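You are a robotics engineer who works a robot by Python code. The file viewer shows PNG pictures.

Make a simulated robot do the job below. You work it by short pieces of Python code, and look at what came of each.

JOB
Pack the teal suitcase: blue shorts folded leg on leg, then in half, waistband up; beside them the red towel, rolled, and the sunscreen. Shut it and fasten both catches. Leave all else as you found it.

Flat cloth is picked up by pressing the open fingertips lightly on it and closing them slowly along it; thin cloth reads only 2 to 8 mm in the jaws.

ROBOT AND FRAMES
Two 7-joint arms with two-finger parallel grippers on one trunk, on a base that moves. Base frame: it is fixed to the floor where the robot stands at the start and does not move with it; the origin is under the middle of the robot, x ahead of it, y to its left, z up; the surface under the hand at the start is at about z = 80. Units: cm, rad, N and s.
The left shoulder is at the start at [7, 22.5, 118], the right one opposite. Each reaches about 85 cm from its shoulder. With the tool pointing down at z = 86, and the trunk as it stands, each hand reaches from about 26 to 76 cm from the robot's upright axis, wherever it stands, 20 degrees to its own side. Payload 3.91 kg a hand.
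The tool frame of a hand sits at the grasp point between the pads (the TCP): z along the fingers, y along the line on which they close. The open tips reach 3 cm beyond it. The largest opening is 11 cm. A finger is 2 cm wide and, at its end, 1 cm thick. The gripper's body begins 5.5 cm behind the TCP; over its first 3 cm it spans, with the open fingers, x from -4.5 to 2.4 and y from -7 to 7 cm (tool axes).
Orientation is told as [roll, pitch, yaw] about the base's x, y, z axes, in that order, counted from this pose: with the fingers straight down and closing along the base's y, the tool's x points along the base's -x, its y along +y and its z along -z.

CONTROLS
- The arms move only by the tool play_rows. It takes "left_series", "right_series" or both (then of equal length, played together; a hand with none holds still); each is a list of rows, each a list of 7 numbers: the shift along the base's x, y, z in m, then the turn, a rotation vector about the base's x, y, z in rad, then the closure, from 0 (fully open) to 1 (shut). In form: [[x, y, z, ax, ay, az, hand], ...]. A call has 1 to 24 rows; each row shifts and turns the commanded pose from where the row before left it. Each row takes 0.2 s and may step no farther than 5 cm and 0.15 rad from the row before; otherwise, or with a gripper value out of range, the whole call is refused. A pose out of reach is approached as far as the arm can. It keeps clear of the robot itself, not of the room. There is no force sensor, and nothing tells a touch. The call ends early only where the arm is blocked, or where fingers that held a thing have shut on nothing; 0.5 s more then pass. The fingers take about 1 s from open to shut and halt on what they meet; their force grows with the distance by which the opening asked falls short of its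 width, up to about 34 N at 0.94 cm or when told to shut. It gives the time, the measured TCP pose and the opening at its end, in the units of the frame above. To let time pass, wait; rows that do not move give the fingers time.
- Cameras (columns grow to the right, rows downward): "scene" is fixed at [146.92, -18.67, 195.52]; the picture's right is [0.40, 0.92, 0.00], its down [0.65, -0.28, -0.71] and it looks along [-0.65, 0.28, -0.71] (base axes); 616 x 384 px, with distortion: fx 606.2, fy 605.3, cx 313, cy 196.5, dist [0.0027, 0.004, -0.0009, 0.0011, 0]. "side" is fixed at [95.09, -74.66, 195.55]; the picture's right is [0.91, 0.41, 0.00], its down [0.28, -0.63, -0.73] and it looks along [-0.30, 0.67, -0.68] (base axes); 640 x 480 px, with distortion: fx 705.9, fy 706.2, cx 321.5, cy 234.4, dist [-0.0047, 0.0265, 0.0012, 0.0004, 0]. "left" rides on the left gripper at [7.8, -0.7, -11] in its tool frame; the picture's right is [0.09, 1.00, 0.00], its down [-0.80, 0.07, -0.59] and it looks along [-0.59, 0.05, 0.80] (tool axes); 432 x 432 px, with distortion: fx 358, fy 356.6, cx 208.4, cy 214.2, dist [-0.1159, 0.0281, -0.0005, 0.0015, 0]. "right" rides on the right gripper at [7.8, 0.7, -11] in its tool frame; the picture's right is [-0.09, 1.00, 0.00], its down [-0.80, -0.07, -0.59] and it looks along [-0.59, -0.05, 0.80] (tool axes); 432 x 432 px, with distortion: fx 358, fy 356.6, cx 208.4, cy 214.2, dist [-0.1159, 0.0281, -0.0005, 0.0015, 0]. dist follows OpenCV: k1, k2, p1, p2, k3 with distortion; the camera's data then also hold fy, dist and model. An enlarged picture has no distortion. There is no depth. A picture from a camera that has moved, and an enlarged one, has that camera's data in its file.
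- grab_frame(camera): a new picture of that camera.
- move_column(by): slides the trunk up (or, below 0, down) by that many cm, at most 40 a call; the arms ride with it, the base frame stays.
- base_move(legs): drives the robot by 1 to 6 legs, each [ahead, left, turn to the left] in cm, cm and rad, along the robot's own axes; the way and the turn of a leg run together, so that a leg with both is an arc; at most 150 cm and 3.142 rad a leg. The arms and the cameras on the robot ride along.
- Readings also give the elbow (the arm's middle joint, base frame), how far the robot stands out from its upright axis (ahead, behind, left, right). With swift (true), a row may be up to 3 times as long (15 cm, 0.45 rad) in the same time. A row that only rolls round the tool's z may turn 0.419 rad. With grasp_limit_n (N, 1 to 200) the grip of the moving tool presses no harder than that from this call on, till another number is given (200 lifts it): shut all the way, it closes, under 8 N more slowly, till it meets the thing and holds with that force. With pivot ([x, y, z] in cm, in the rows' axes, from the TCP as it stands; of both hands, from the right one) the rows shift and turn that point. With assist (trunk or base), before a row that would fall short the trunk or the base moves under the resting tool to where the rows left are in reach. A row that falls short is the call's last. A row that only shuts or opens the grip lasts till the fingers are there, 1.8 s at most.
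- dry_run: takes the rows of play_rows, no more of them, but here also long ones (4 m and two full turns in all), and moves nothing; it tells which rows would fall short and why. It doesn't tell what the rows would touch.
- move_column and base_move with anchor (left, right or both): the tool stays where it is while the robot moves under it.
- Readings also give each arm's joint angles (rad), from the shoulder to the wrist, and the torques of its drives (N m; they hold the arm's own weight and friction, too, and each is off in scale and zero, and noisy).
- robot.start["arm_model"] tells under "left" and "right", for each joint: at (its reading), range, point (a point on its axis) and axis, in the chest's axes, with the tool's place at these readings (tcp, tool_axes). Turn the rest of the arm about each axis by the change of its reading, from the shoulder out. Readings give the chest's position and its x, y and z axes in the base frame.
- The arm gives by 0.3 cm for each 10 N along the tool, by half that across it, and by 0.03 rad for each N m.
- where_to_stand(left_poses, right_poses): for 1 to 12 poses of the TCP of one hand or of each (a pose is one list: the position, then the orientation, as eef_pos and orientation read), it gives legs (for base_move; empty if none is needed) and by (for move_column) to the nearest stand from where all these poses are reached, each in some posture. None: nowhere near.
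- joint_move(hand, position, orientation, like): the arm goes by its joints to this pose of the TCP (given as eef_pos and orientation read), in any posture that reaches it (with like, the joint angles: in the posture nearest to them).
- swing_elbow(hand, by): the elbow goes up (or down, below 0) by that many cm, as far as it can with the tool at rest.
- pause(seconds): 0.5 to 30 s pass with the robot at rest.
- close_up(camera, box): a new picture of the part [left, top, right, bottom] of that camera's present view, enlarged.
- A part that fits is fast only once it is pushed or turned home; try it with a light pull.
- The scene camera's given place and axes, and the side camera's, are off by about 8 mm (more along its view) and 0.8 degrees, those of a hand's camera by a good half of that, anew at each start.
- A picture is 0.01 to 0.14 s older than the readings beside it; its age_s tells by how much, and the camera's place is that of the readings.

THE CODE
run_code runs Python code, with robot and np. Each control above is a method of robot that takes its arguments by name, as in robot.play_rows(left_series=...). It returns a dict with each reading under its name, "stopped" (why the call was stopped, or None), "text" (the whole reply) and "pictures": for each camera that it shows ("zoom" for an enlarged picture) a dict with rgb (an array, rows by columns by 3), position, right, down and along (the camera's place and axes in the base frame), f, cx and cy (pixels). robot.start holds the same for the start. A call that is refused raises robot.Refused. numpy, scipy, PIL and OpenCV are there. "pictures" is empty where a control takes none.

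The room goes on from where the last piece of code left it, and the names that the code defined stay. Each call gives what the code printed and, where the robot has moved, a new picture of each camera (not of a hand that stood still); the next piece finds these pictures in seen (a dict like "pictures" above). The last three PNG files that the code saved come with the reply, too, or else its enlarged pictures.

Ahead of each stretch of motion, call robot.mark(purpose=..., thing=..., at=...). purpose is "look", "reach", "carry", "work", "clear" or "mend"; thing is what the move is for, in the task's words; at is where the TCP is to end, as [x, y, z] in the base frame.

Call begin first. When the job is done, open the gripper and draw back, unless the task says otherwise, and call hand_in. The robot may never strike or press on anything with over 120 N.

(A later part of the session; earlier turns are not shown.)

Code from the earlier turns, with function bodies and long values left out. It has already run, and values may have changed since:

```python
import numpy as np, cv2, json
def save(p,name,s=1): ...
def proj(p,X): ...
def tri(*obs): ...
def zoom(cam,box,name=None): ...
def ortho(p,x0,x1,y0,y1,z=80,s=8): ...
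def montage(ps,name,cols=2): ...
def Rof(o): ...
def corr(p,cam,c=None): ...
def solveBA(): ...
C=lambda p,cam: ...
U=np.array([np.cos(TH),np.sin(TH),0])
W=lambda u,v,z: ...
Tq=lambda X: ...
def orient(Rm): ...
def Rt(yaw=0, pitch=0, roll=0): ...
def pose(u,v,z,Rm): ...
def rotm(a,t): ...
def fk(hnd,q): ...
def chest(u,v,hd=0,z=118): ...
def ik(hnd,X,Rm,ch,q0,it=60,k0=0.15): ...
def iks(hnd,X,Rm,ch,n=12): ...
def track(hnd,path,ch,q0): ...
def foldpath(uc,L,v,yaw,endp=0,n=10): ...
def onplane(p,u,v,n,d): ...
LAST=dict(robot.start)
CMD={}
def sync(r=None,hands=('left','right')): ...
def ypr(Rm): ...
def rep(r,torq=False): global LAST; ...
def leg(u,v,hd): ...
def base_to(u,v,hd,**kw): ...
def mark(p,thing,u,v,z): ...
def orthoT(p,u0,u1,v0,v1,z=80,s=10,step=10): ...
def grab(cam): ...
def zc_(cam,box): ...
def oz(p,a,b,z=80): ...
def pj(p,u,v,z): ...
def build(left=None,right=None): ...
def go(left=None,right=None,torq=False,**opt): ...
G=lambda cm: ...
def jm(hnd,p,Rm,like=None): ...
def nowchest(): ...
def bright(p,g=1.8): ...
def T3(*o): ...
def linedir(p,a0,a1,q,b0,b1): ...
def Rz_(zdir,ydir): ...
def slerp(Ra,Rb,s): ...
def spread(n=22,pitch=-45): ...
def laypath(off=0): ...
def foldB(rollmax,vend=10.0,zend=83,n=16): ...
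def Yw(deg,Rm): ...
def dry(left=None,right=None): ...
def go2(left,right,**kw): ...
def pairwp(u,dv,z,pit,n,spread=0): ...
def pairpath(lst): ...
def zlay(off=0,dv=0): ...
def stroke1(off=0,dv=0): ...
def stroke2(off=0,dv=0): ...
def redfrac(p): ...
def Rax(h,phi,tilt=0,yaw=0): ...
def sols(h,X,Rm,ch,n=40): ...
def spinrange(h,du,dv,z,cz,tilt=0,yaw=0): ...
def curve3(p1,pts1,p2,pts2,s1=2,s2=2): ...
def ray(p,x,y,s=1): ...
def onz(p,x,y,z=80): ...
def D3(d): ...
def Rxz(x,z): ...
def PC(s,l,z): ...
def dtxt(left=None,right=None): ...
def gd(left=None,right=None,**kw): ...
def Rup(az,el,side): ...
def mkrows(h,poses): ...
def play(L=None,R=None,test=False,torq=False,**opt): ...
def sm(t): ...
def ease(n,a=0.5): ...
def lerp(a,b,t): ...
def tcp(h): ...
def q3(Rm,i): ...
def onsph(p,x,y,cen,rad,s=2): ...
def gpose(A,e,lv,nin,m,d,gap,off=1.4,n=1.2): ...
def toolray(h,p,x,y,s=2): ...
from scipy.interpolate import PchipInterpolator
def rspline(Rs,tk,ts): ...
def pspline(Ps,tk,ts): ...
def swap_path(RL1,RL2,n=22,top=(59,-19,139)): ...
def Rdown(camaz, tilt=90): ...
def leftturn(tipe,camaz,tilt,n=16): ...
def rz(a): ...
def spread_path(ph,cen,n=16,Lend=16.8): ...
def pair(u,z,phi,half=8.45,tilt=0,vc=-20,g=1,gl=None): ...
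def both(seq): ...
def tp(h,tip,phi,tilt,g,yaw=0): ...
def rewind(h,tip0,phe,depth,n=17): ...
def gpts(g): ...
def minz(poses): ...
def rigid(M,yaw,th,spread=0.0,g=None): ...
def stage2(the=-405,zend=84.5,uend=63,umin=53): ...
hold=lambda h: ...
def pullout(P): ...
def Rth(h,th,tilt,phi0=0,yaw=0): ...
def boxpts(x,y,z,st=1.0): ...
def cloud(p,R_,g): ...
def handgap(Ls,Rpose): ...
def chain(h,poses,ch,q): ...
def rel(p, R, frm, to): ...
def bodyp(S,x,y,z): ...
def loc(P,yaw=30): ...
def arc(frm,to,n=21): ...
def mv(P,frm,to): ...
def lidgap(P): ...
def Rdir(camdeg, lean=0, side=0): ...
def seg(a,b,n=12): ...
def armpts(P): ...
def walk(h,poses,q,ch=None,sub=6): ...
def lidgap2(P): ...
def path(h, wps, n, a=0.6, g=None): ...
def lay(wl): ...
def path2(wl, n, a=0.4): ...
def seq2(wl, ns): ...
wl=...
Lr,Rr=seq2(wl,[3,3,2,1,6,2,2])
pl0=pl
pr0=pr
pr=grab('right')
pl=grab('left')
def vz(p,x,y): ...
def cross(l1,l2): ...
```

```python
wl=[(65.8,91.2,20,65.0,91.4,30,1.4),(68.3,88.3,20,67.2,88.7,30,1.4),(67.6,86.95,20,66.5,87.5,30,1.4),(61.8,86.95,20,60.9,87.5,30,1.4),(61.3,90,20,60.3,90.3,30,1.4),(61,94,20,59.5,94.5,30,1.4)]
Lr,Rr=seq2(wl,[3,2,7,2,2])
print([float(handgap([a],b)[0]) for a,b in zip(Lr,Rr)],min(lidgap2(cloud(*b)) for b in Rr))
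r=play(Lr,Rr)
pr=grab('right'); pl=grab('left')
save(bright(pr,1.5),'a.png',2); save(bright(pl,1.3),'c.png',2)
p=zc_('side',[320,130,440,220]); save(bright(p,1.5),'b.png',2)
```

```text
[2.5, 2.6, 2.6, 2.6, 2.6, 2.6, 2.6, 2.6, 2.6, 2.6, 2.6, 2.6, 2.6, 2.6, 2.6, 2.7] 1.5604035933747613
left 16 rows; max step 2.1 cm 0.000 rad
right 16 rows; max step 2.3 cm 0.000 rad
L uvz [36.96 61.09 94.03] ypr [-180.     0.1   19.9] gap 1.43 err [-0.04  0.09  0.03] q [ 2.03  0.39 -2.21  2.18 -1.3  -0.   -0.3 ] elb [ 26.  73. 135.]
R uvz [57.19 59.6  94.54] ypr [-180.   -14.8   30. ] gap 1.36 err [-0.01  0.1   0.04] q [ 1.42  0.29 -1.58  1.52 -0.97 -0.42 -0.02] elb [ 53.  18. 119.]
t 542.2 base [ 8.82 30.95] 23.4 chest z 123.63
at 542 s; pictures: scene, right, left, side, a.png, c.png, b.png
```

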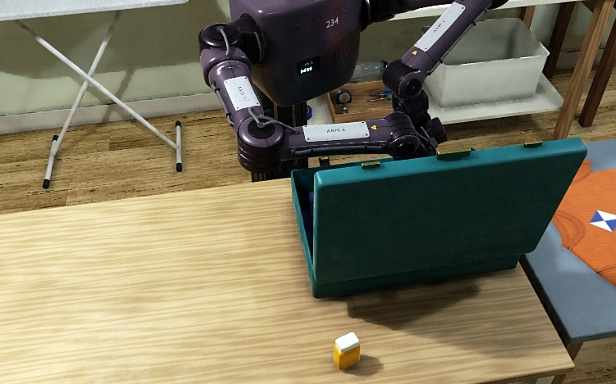

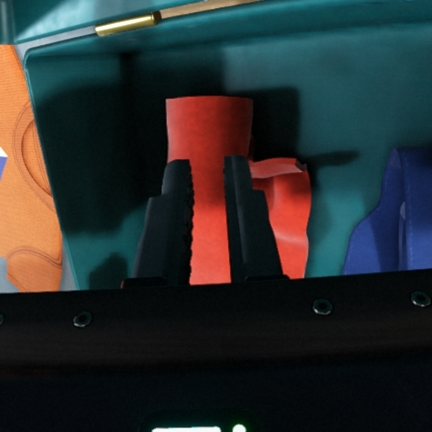

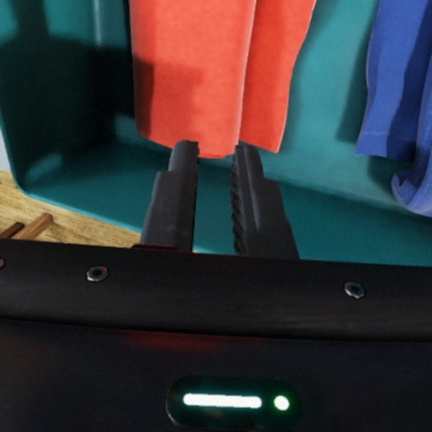

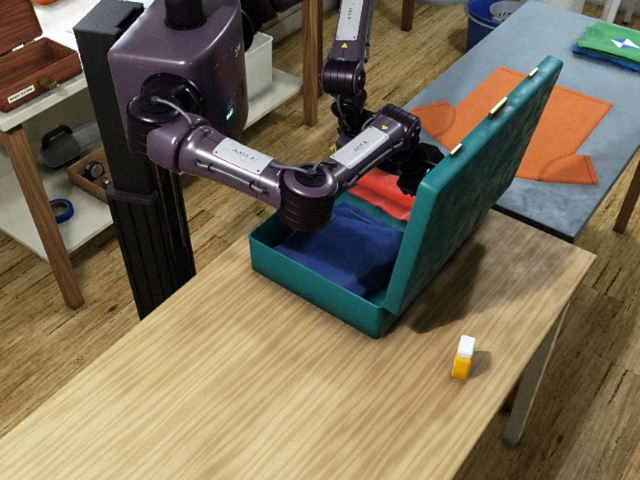

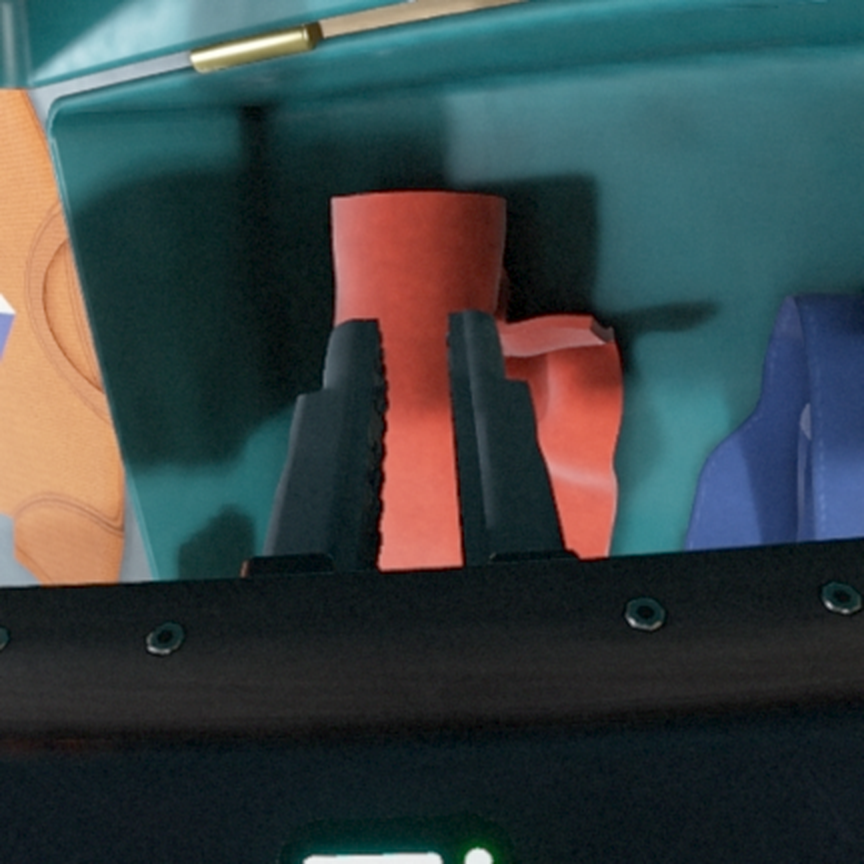

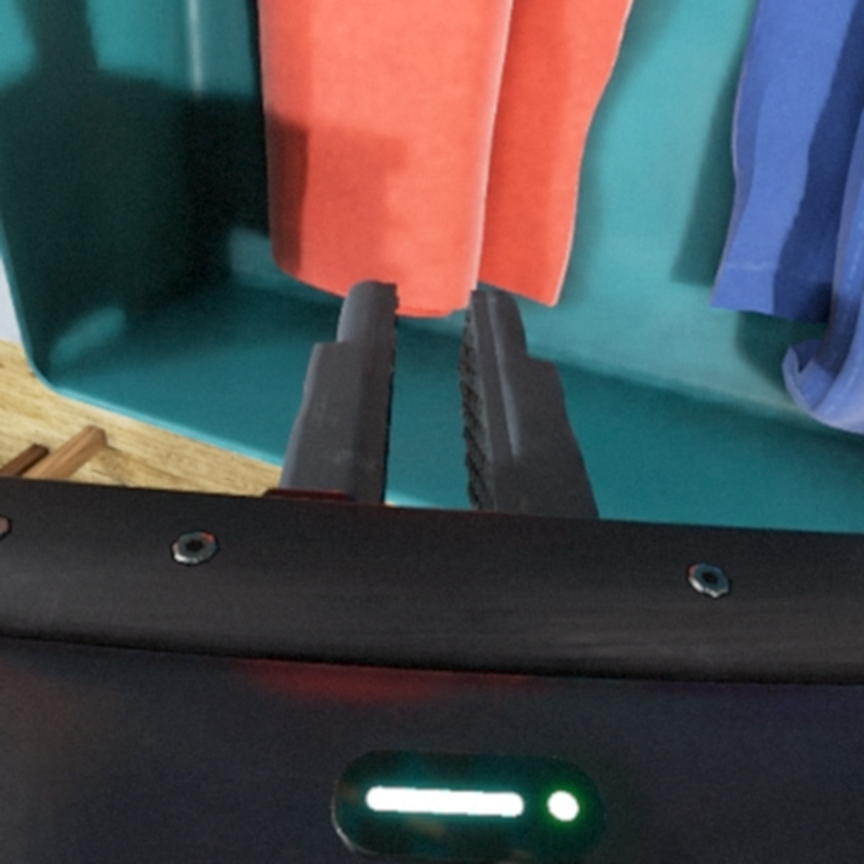

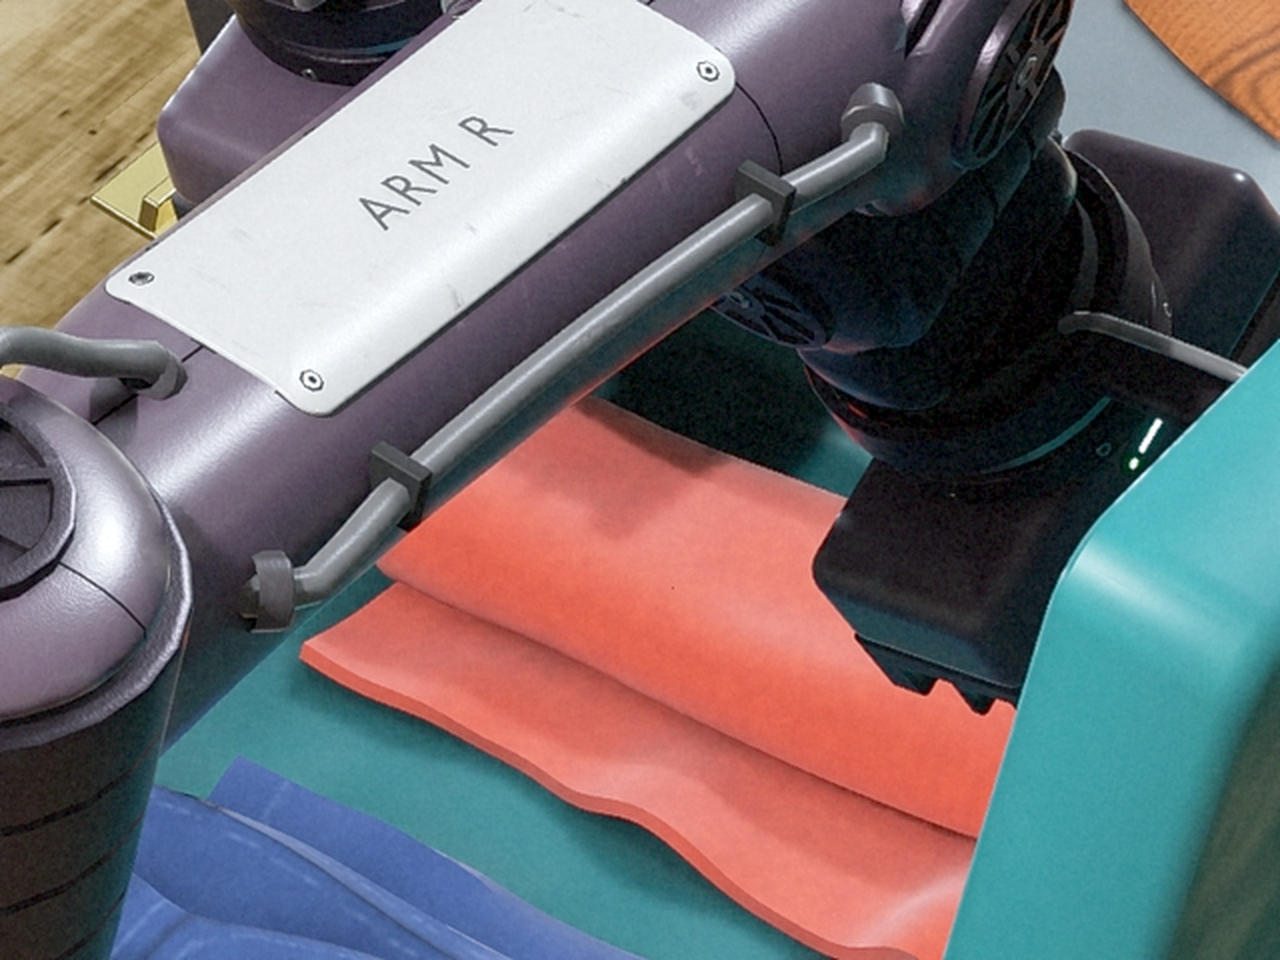

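```python
for nm,(x,y) in [('shorts corner',(790,297)),('shorts e1',(760,400)),('shorts e2',(715,450)),('shorts e3',(688,548)),('shorts back',(862,296)),('flap corner',(612,335)),('flap',(622,400)),('roll end -v',(505,198)),('floor/back wall',(500,95)),('floor/back wall2',(800,52))]:
    print(nm,[np.round(oz(pr,x/2,y/2,z),1) for z in (80.6,82,84)])
pa=zc_('scene',[320,325,384,375]); save(pa,'a.png',2)
pb=zc_('side',[430,328,504,384]); save(pb,'b.png',2)
```

```text
shorts corner [array([56.9, 54.3, 80.6]), array([57.2, 54.2, 82. ]), array([57.6, 54.1, 84. ])]
shorts e1 [array([53.3, 54.9, 80.6]), array([53.8, 54.8, 82. ]), array([54.5, 54.6, 84. ])]
shorts e2 [array([51.3, 56.2, 80.6]), array([51.9, 56. , 82. ]), array([52.8, 55.8, 84. ])]
shorts e3 [array([47.1, 56.9, 80.6]), array([47.9, 56.7, 82. ]), array([49.2, 56.3, 84. ])]
shorts back [array([57. , 52.2, 80.6]), array([57.3, 52.3, 82. ]), array([57.7, 52.3, 84. ])]
flap corner [array([55.2, 60. , 80.6]), array([55.6, 59.6, 82. ]), array([56.2, 59. , 84. ])]
flap [array([52.8, 59.6, 80.6]), array([53.3, 59.2, 82. ]), array([54.1, 58.7, 84. ])]
roll end -v [array([60.1, 64. , 80.6]), array([60.2, 63.4, 82. ]), array([60.4, 62.4, 84. ])]
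floor/back wall [array([63.6, 64. , 80.6]), array([63.5, 63.4, 82. ]), array([63.4, 62.4, 84. ])]
floor/back wall2 [array([64. , 54.5, 80.6]), array([63.9, 54.4, 82. ]), array([63.8, 54.3, 84. ])]
at 542 s; pictures: a.png, b.png
```

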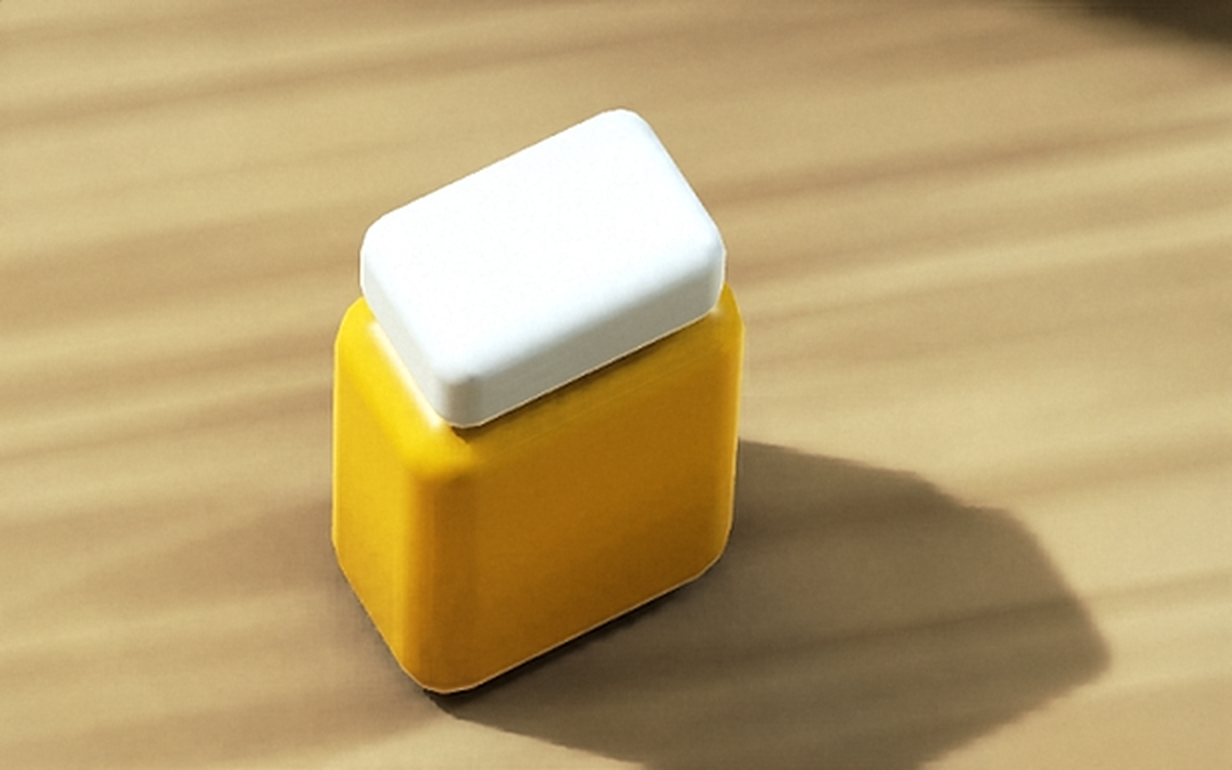

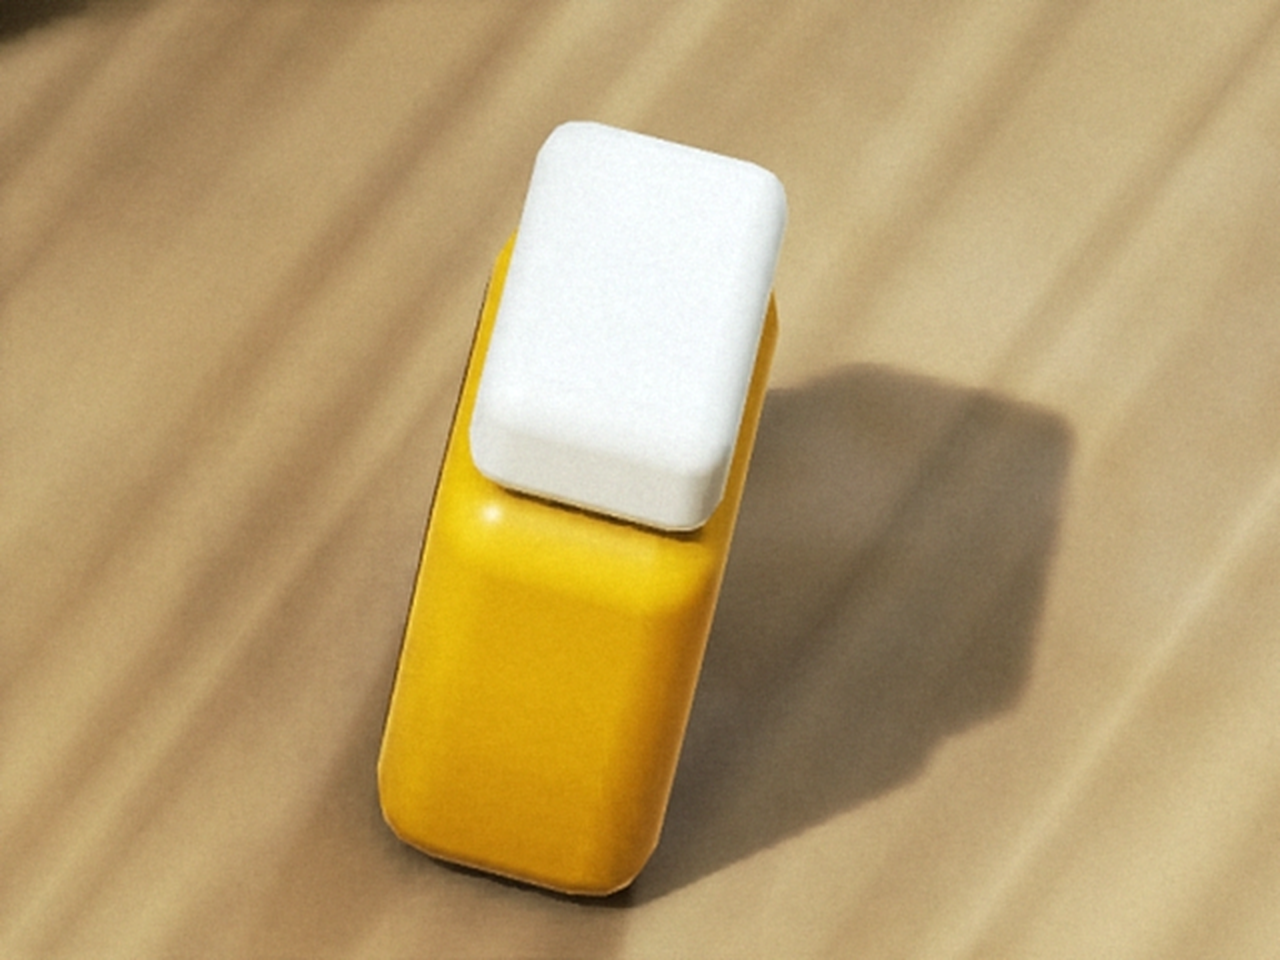

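```python
cs=[]
for nm,a,b in [('A',(455,378),(708,470)),('B',(718,245),(778,185)),('C',(622,115),(565,128)),('D',(372,228),(480,420))]:
    P,res=T3((pa,*a,2),(pb,*b,2)); cs.append(P); print(nm,P,res)
cs=np.array(cs); cS=cs.mean(0); dl=(cs[1]-cs[0]+cs[2]-cs[3])/2; dw=(cs[0]-cs[3]+cs[1]-cs[2])/2
print(cS,np.linalg.norm(dl),np.degrees(np.arctan2(dl[1],dl[0])),np.linalg.norm(dw),np.degrees(np.arctan2(dw[1],dw[0])))
print('bottom corner',T3((pa,443,692,2),(pb,615,893,2)))
print('bottom edge',oz(pa,470/2,686/2,80.2),oz(pa,705/2,575/2,80.2),oz(pb,400/2,840/2,80.2),oz(pb,575/2,893/2,80.2))
print('shoulder',T3((pa,445,470,2),(pb,675,600,2)))
```

```text
A [83.79 28.76 87.99] [0.09, 0.09]
B [82.62 32.56 88.21] [0.1, 0.1]
C [80.4  31.77 88.26] [0.04, 0.04]
D [81.33 28.12 87.75] [0.18, 0.18]
[82.03 30.3  88.05] 3.885671667080465 105.77346740503442 2.451028850476575 16.92699536993598
bottom corner (array([83.91, 28.71, 80.17]), [0.06, 0.06])
bottom edge [83.84 29.12 80.2 ] [82.77 32.67 80.2 ] [81.66 27.83 80.2 ] [83.61 28.37 80.2 ]
shoulder (array([83.8 , 28.66, 85.73]), [0.09, 0.09])
at 542 s; pictures: none, as the robot has not moved
```

```python
S=np.array([8.82,30.95,23.4]); print(Tq(nowchest()[0]))
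qR=np.array(LAST['right_joint angles'])
for dz,du in ((0,0),(-6,0),(-10,0),(0,4),(0,6)):
  for yaw,lean in ((106,30),(106,20),(100,25),(95,25)):
    c=nowchest(); ch=(c[0]+np.array([0,0,dz])+du*U,c[1])
    Rg=Rdir(yaw,lean)
    o=walk('right',[(tcp('right'),CMD['right'][1]),((56,35,101),Rdir(50,30,10)),((66,17,100),Rdir(80,30)),((80,18,97),Rdir(yaw,lean+5)),((82.1,29.9,85.5),Rg)],qR,ch,4)
    print(dz,du,yaw,lean,'err',[round(float(x[1]),1) for x in o],np.round(o[-1][0],2),np.round(Tq(o[-1][3][3])),np.round(Tq(o[-1][3][5])))
```

```text
[  9.24  30.79 123.63]
0 0 106 30 err [0.0, 0.0, 0.0, 0.0] [ 1.39  0.36 -2.37  0.35 -0.5   1.15 -2.32] [ 53.  15. 117.] [ 85.  21. 102.]
0 0 106 20 err [0.0, 0.0, 0.0, 0.0] [ 1.45  0.3  -2.43  0.39 -0.68  1.03 -2.39] [ 53.  17. 119.] [ 84.  24. 103.]
0 0 100 25 err [0.0, 0.0, 0.0, 0.0] [ 1.43  0.37 -2.26  0.43 -0.73  0.95 -2.41] [ 54.  15. 119.] [ 83.  22. 103.]
0 0 95 25 err [0.0, 0.0, 0.0, 0.0] [ 1.43  0.42 -2.14  0.49 -0.81  0.83 -2.41] [ 54.  14. 119.] [ 83.  22. 103.]
-6 0 106 30 err [0.0, 0.0, 0.0, 0.0] [ 1.57  0.44 -2.33  0.55 -0.7   1.09 -2.43] [ 54.  13. 116.] [ 85.  21. 102.]
-6 0 106 20 err [0.0, 0.0, 0.0, 0.0] [ 1.61  0.37 -2.38  0.55 -0.84  0.98 -2.48] [ 54.  15. 117.] [ 84.  24. 103.]
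-6 0 100 25 err [0.0, 0.0, 0.0, 0.0] [ 1.59  0.45 -2.21  0.6  -0.88  0.89 -2.46] [ 54.  13. 117.] [ 83.  22. 103.]
-6 0 95 25 err [0.0, 0.0, 0.0, 0.0] [ 1.58  0.5  -2.11  0.65 -0.93  0.78 -2.42] [ 54.  12. 117.] [ 83.  22. 103.]
-10 0 106 30 err [0.0, 0.0, 0.0, 0.0] [ 1.67  0.47 -2.34  0.63 -0.76  1.09 -2.44] [ 54.  12. 115.] [ 85.  21. 102.]
-10 0 106 20 err [0.0, 0.0, 0.0, 0.0] [ 1.71  0.39 -2.4   0.63 -0.89  0.99 -2.48] [ 54.  15. 116.] [ 84.  24. 103.]
-10 0 100 25 err [0.0, 0.0, 0.0, 0.0] [ 1.68  0.48 -2.23  0.67 -0.93  0.9  -2.45] [ 54.  12. 116.] [ 83.  22. 103.]
-10 0 95 25 err [0.0, 0.0, 0.0, 0.0] [ 1.67  0.53 -2.13  0.72 -0.97  0.79 -2.41] [ 54.  11. 115.] [ 83.  22. 103.]
0 4 106 30 err [0.0, 0.0, 0.0, 0.0] [ 1.47  0.56 -2.09  0.73 -0.81  0.82 -2.56] [ 58.  10. 120.] [ 85.  21. 102.]
0 4 106 20 err [0.0, 0.0, 0.0, 0.0] [ 1.5   0.51 -2.09  0.75 -0.94  0.66 -2.58] [ 58.  12. 121.] [ 84.  24. 103.]
0 4 100 25 err [0.0, 0.0, 0.0, 0.0] [ 1.46  0.59 -1.98  0.81 -0.9   0.62 -2.51] [ 58.   9. 120.] [ 83.  22. 103.]
0 4 95 25 err [0.0, 0.0, 0.0, 0.0] [ 1.44  0.64 -1.9   0.86 -0.91  0.53 -2.44] [ 57.   8. 120.] [ 83.  22. 103.]
0 6 106 30 err [0.0, 0.0, 0.0, 0.0] [ 1.46  0.65 -1.99  0.89 -0.85  0.7  -2.58] [ 59.   7. 120.] [ 85.  21. 102.]
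0 6 106 20 err [0.0, 0.0, 0.0, 0.0] [ 1.5   0.6  -1.99  0.9  -0.97  0.53 -2.58] [ 60.   9. 121.] [ 84.  24. 103.]
0 6 100 25 err [0.0, 0.0, 0.0, 0.0] [ 1.45  0.68 -1.9   0.96 -0.93  0.51 -2.5 ] [ 59.   7. 120.] [ 83.  22. 103.]
0 6 95 25 err [0.0, 0.0, 0.0, 0.0] [ 1.42  0.72 -1.83  1.01 -0.93  0.43 -2.43] [ 59.   5. 120.] [ 83.  22. 103.]
at 542 s; pictures: none, as the robot has not moved
```

```python
pa=zc_('scene',[425,130,490,171]); save(bright(pa,1.3),'a.png',2)
pb=zc_('side',[470,85,534,133]); save(bright(pb,1.2),'b.png',2)
pc=zc_('scene',[305,135,395,191]); save(bright(pc,1.3),'c.png',2)
```

```text
at 542 s; pictures: a.png, b.png, c.png
```

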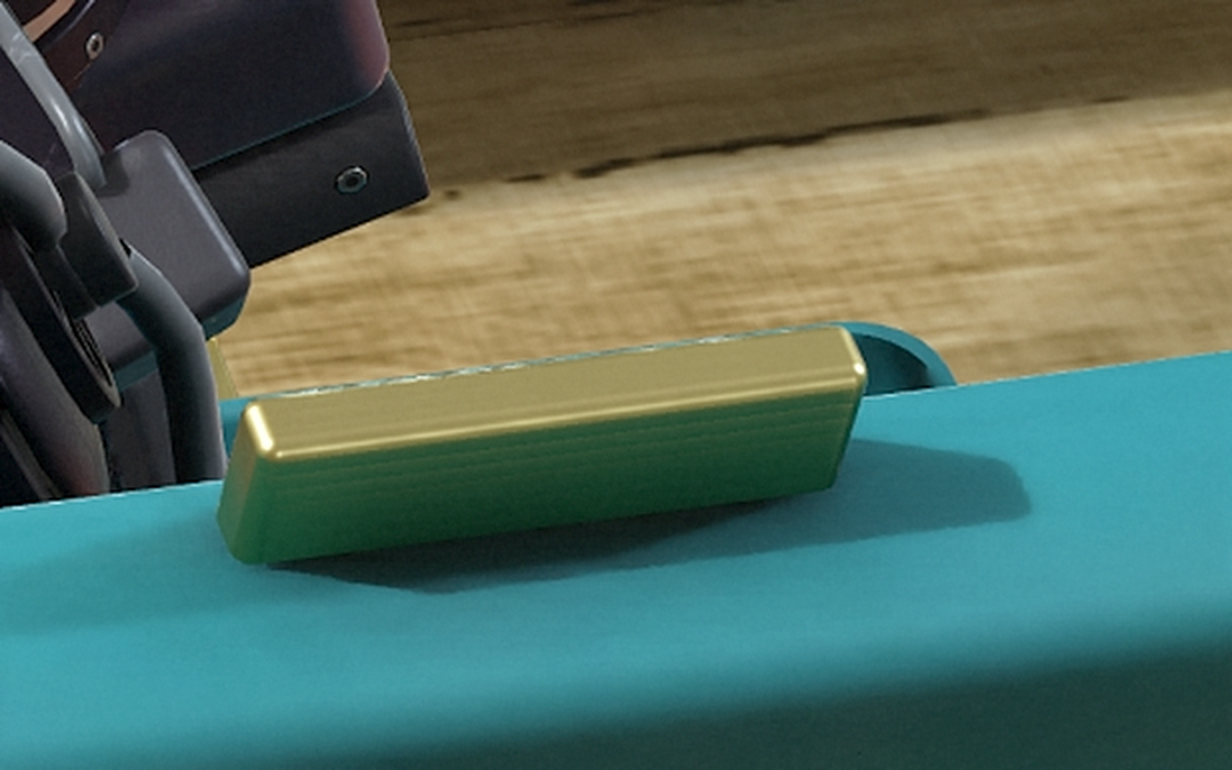

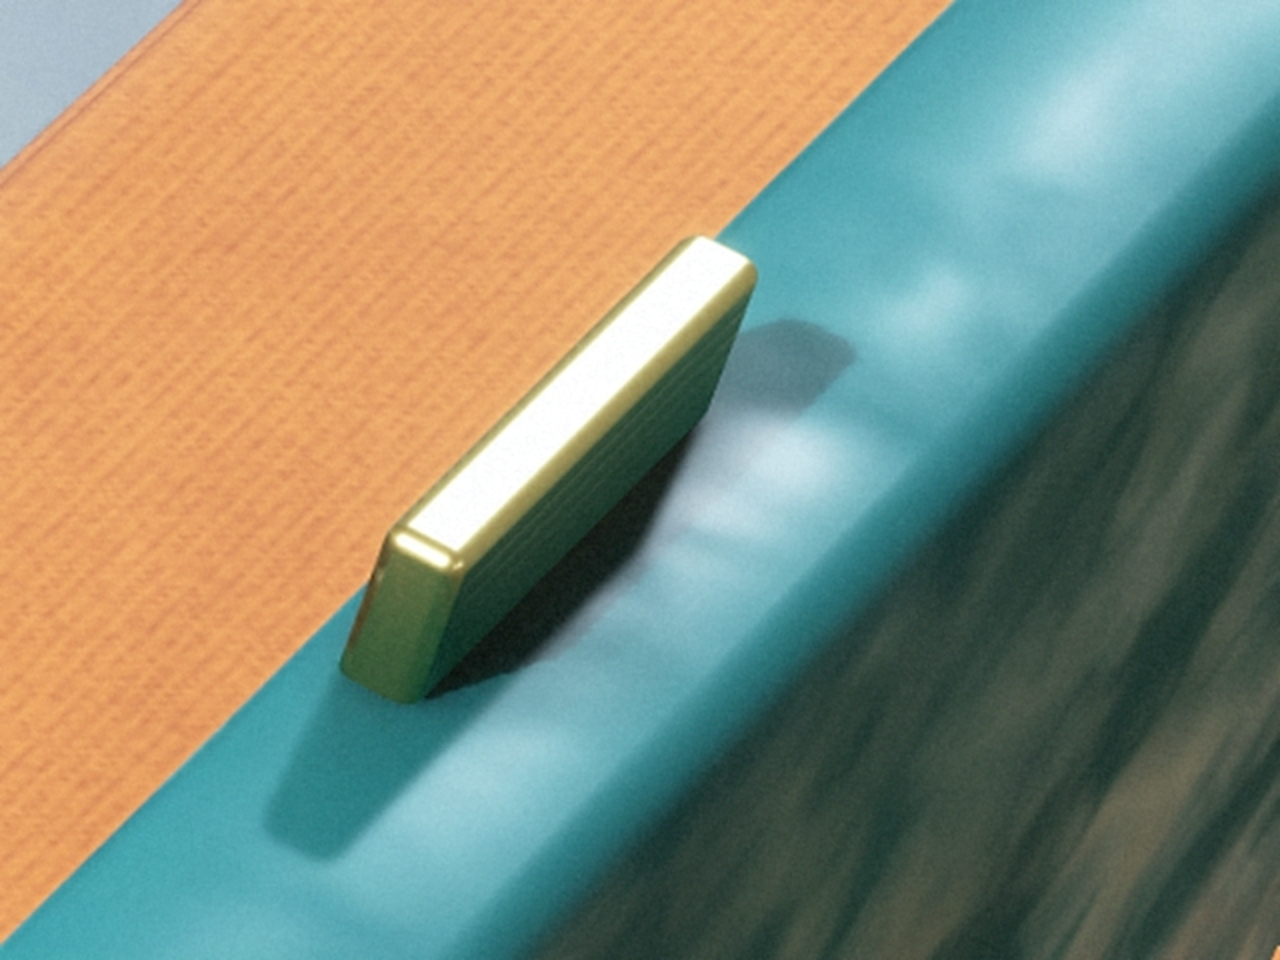

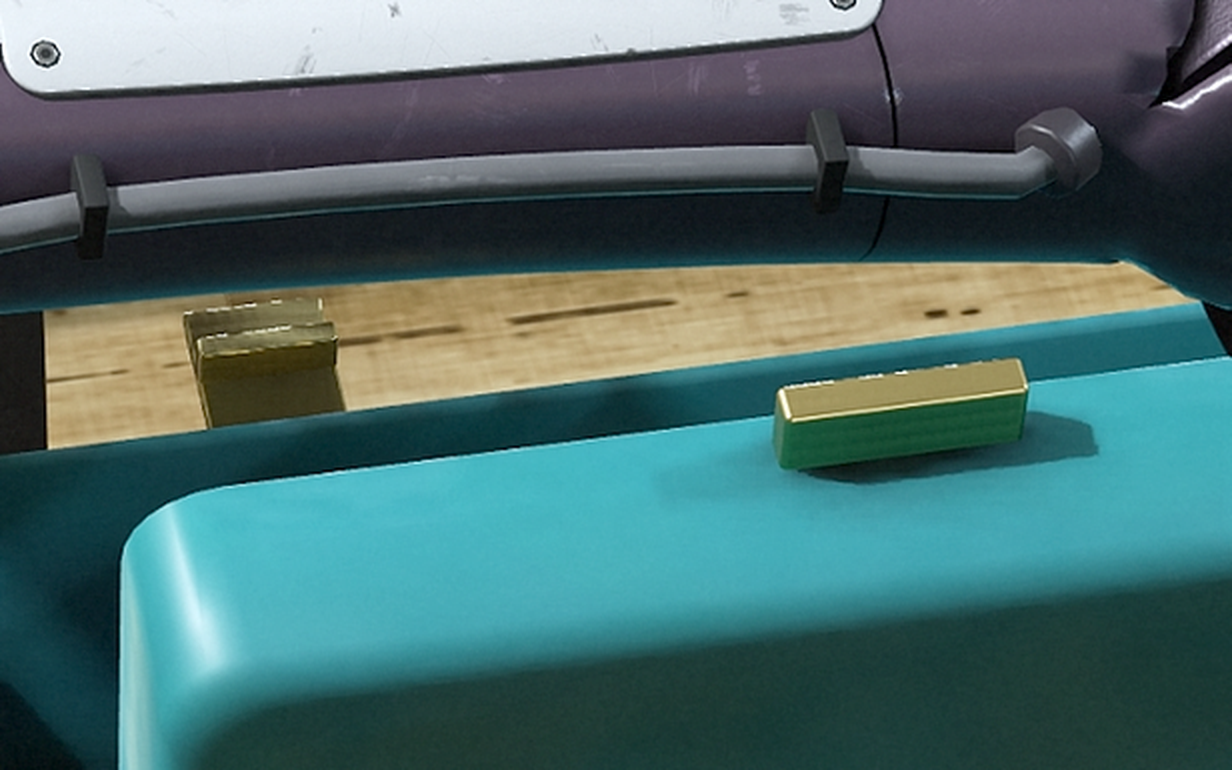

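```python
pts={}
for nm,a,b in [('tab top right-back',(274,456),(458,567)),('tab top right-front',(250,404),(396,533)),('tab top left-back',(860,374),(755,270)),('tab top left-front',(840,327),(700,238)),('tab base right-back',(256,563),(415,702)),('tab base right-front',(219,515),(341,667)),('tab base left-back',(833,486),(708,410))]:
    P,res=T3((pa,*a,2),(pb,*b,2)); pts[nm]=P; print(nm,P,res)
pd=zc_('side',[430,130,494,178]); save(bright(pd,1.2),'a.png',2)
pe=zc_('side',[360,280,424,328]); save(bright(pe,1.8),'b.png',2)
pf=zc_('scene',[295,250,375,300]); save(bright(pf,2.2),'c.png',2)
print('hinge knuckle (right cam)',[np.round(oz(pr,x/2,y/2,z),1) for x,y in ((192,63),(318,37)) for z in (90,90.5,91)])
```

```text
tab top right-back [ 71.65  48.07 126.53] [0.07, 0.07]
tab top right-front [ 71.06  48.01 126.68] [0.07, 0.07]
tab top left-back [ 71.7   53.74 126.63] [0.08, 0.08]
tab top left-front [ 71.15  53.73 126.76] [0.08, 0.08]
tab base right-back [ 71.47  48.15 125.02] [0.08, 0.08]
tab base right-front [ 70.82  48.   125.15] [0.03, 0.03]
tab base left-back [ 71.51  53.82 125.07] [0.09, 0.09]
hinge knuckle (right cam) [array([64.9, 68.8, 90. ]), array([64.8, 68.3, 90.5]), array([64.7, 67.8, 91. ]), array([64.9, 64.4, 90. ]), array([64.8, 64. , 90.5]), array([64.7, 63.6, 91. ])]
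at 542 s; pictures: a.png, b.png, c.png
```

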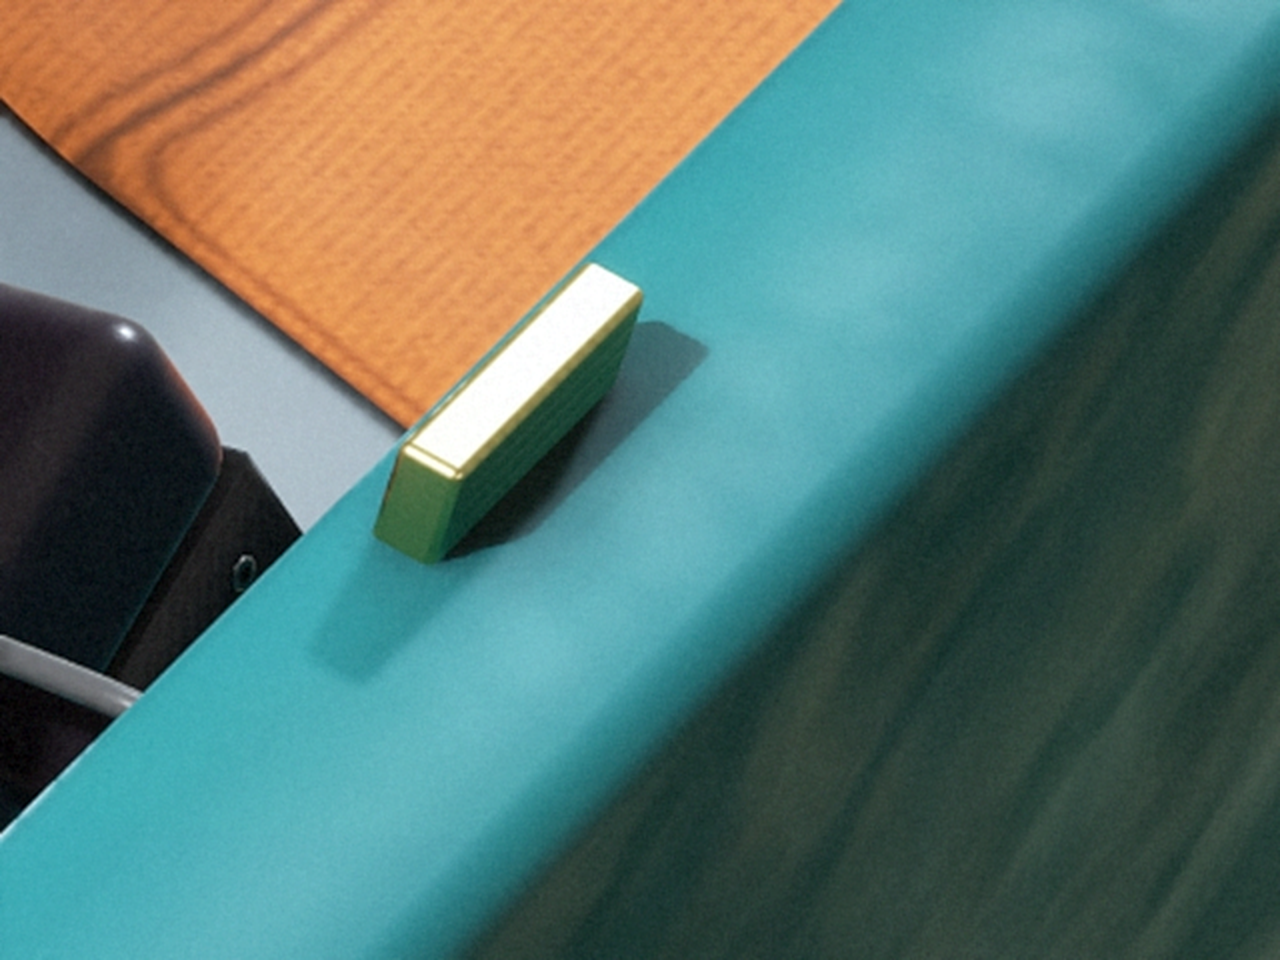

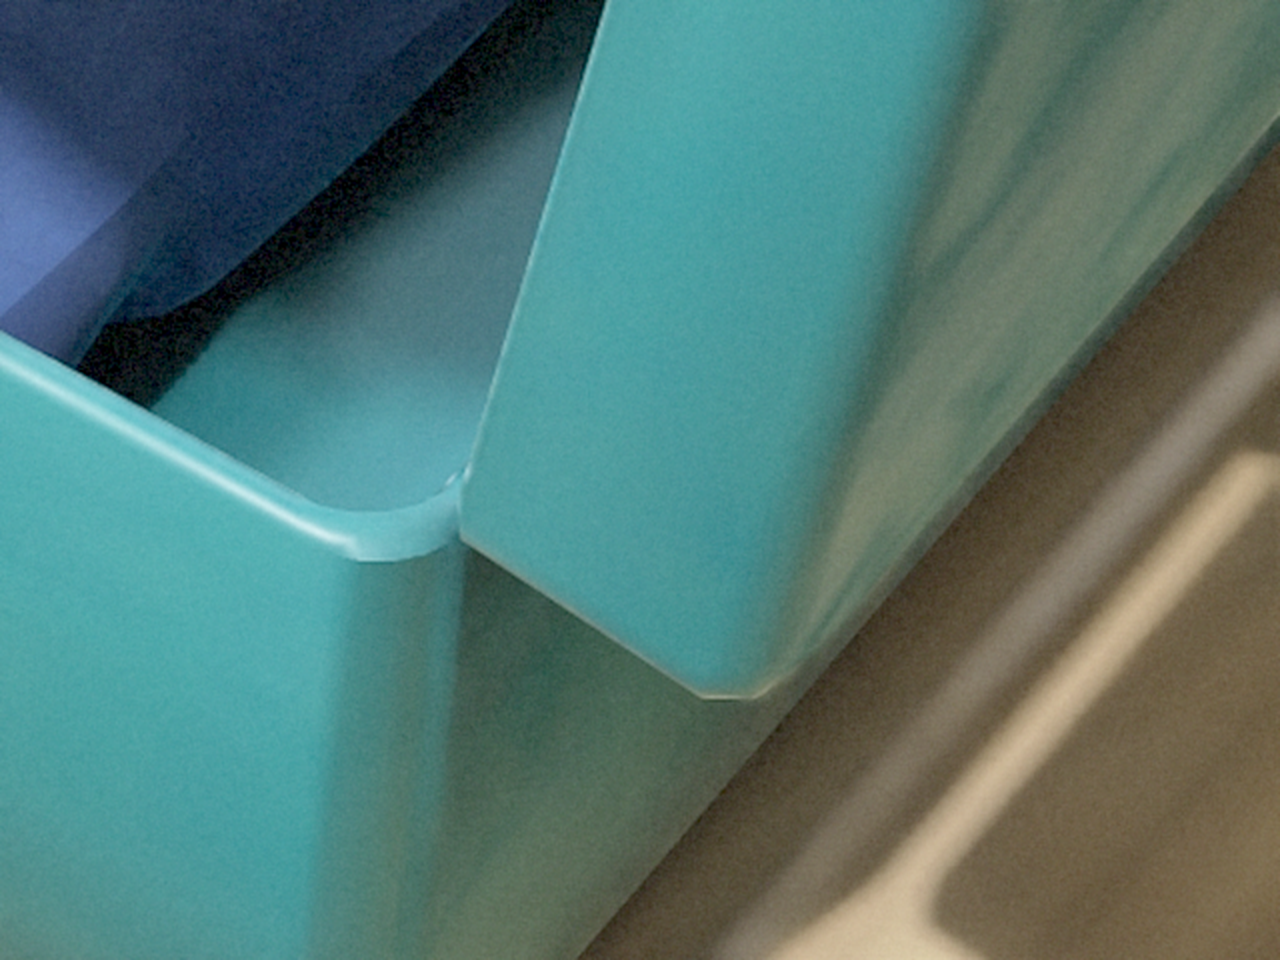

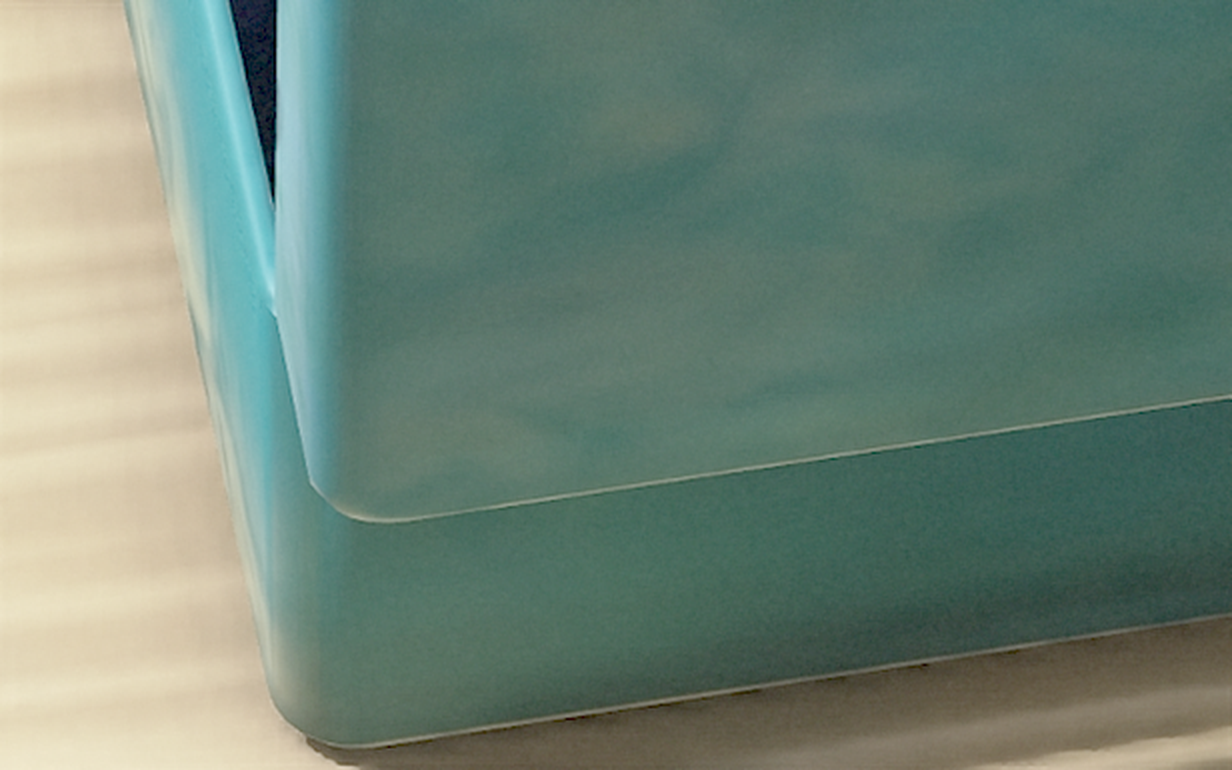

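```python
print('knuckle right end',T3((pr0,99,24,2),(pr,317,36,2)))
pk=zc_('right',[70,0,190,60]); save(bright(pk,1.3),'a.png',2)
pk2=zc_('left',[0,140,200,260]); save(bright(pk2,1.5),'b.png',2)
print('keeper R top right-back',T3((pc,788,421,2),(pd,461,478,2)),'top left-back',T3((pc,1027,388,2),(pd,642,293,2)),'base right-back',T3((pc,788,469,2),(pd,432,562,2)),'base right-front',T3((pc,773,432,2),(pd,375,535,2)))
Rg=Rdir(104,30)
Rr=path('right',[((55.5,45,101),Rdir(25,22,22)),((56,24,101.5),Rdir(70,30,5)),((69,15,100),Rdir(92,34)),((82.5,19,96.5),Rdir(102,33)),((83.2,25.8,92.5),Rg)],24,0.5,g=G(7))
print('lid',[round(float(lidgap(cloud(*b))),1) for b in Rr])
Lr=path('left',[((36.5,66,101),Rdir(0,8,10)),((37,73,108),Rdir(0,20,0))],12,0.6,g=G(8.5)); Lr+= [Lr[-1]]*12
print('hands',[float(handgap([a],b)[0]) for a,b in zip(Lr[:8],Rr[:8])])
play(Lr,Rr,test=True)
```

```text
knuckle right end (array([64.91, 64.13, 90.34]), [0.07, 0.07])
keeper R top right-back (array([ 71.42,  34.42, 125.97]), [0.08, 0.08]) top left-back (array([ 71.4 ,  37.54, 125.98]), [0.08, 0.08]) base right-back (array([ 71.25,  34.5 , 124.99]), [0.08, 0.08]) base right-front (array([ 70.74,  34.41, 125.14]), [0.12, 0.12])
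lid [2.7, 3.1, 3.4, 3.8, 4.2, 4.4, 4.6, 5.0, 5.6, 6.0, 6.1, 6.0, 5.8, 6.7, 7.3, 8.0, 7.7, 7.4, 8.2, 8.9, 8.7, 8.5, 8.1, 7.4]
hands [2.8, 3.8, 4.8, 7.3, 11.0, 15.8, 20.1, 25.2]
left 24 rows; max step 2.0 cm 0.055 rad
right 24 rows; max step 4.6 cm 0.151 rad
every row is in reach
at 542 s; pictures: scene, side, a.png, b.png
```

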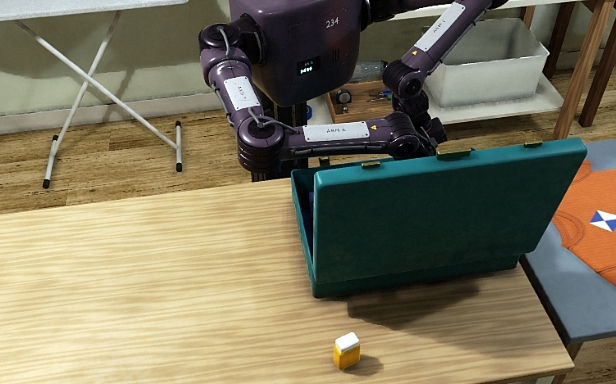

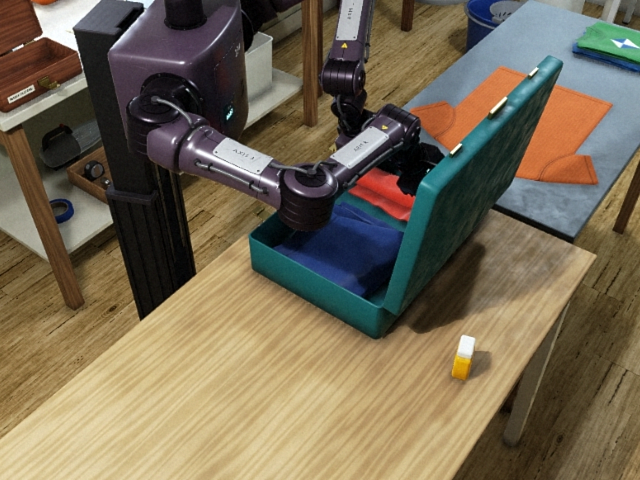

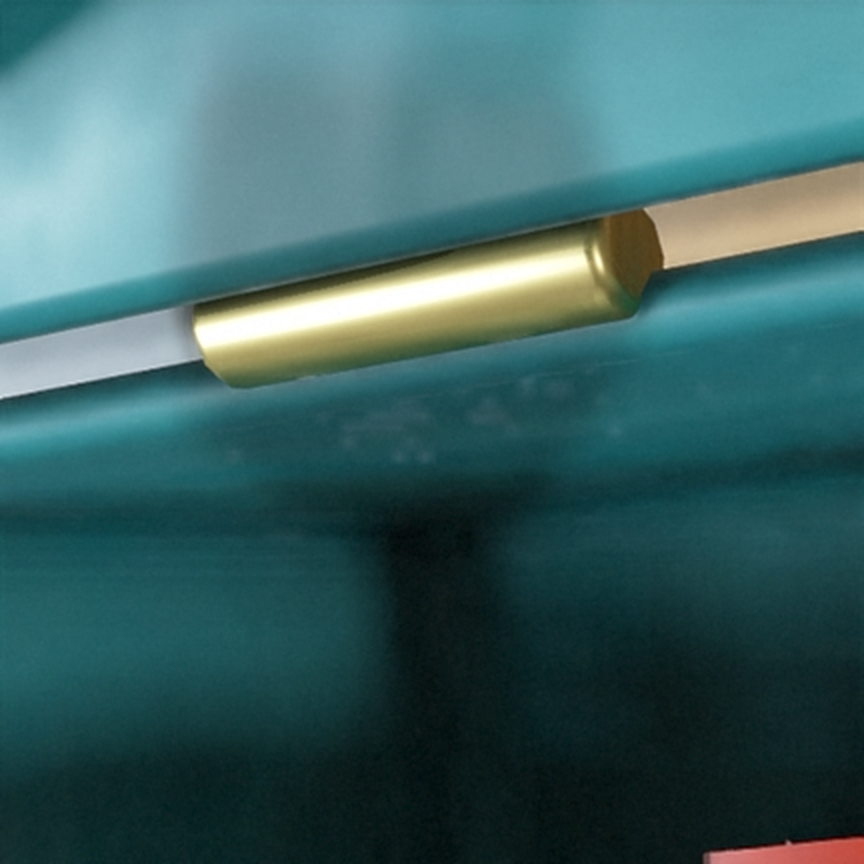

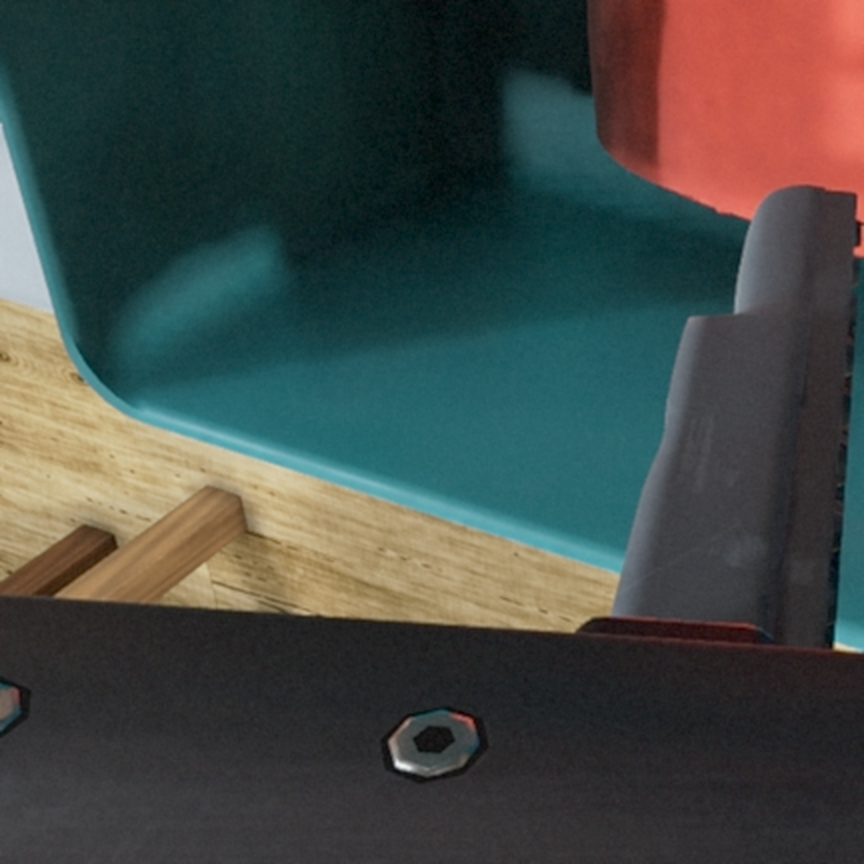

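```python
print('front rim',[np.round(oz(pk2,x/2,y/2,z),2) for x,y in ((150,423),(615,571)) for z in (90,90.5,91)])
Rg=Rdir(105,30); zg=q3(Rg,2); pSg=np.array([82.05,30.3,85.2])-0.6*zg
print(pSg,zg)
Rr=path('right',[((55.5,45,101),Rdir(25,22,22)),((56,24,101.5),Rdir(68,30,5)),((69,15,100),Rdir(92,34)),((81.5,19.5,98),Rdir(103,32)),(pSg-8.5*zg,Rg)],24,0.35,g=G(7))
print('lid',[round(float(lidgap(cloud(*b))),1) for b in Rr])
play(None,Rr[1::2]+[(pSg-4*zg,Rg,G(7)),(pSg,Rg,G(7)),(pSg+np.array([0,-1,5]),Rg,G(7))],test=True)
```

```text
front rim [array([30.45, 75.07, 90.  ]), array([30.93, 74.49, 90.5 ]), array([31.41, 73.91, 91.  ]), array([30.44, 66.73, 90.  ]), array([30.92, 66.44, 90.5 ]), array([31.4 , 66.15, 91.  ])]
[82.13 30.01 85.72] [-0.13  0.48 -0.87]
lid [2.8, 3.2, 3.6, 3.9, 4.2, 4.4, 4.7, 5.1, 5.7, 6.1, 6.1, 6.0, 5.9, 6.5, 7.0, 7.9, 7.7, 7.1, 6.8, 7.3, 7.5, 7.8, 8.0, 7.4]
right 15 rows; max step 8.1 cm 0.268 rad
every row is in reach
at 542 s; pictures: scene, side
```

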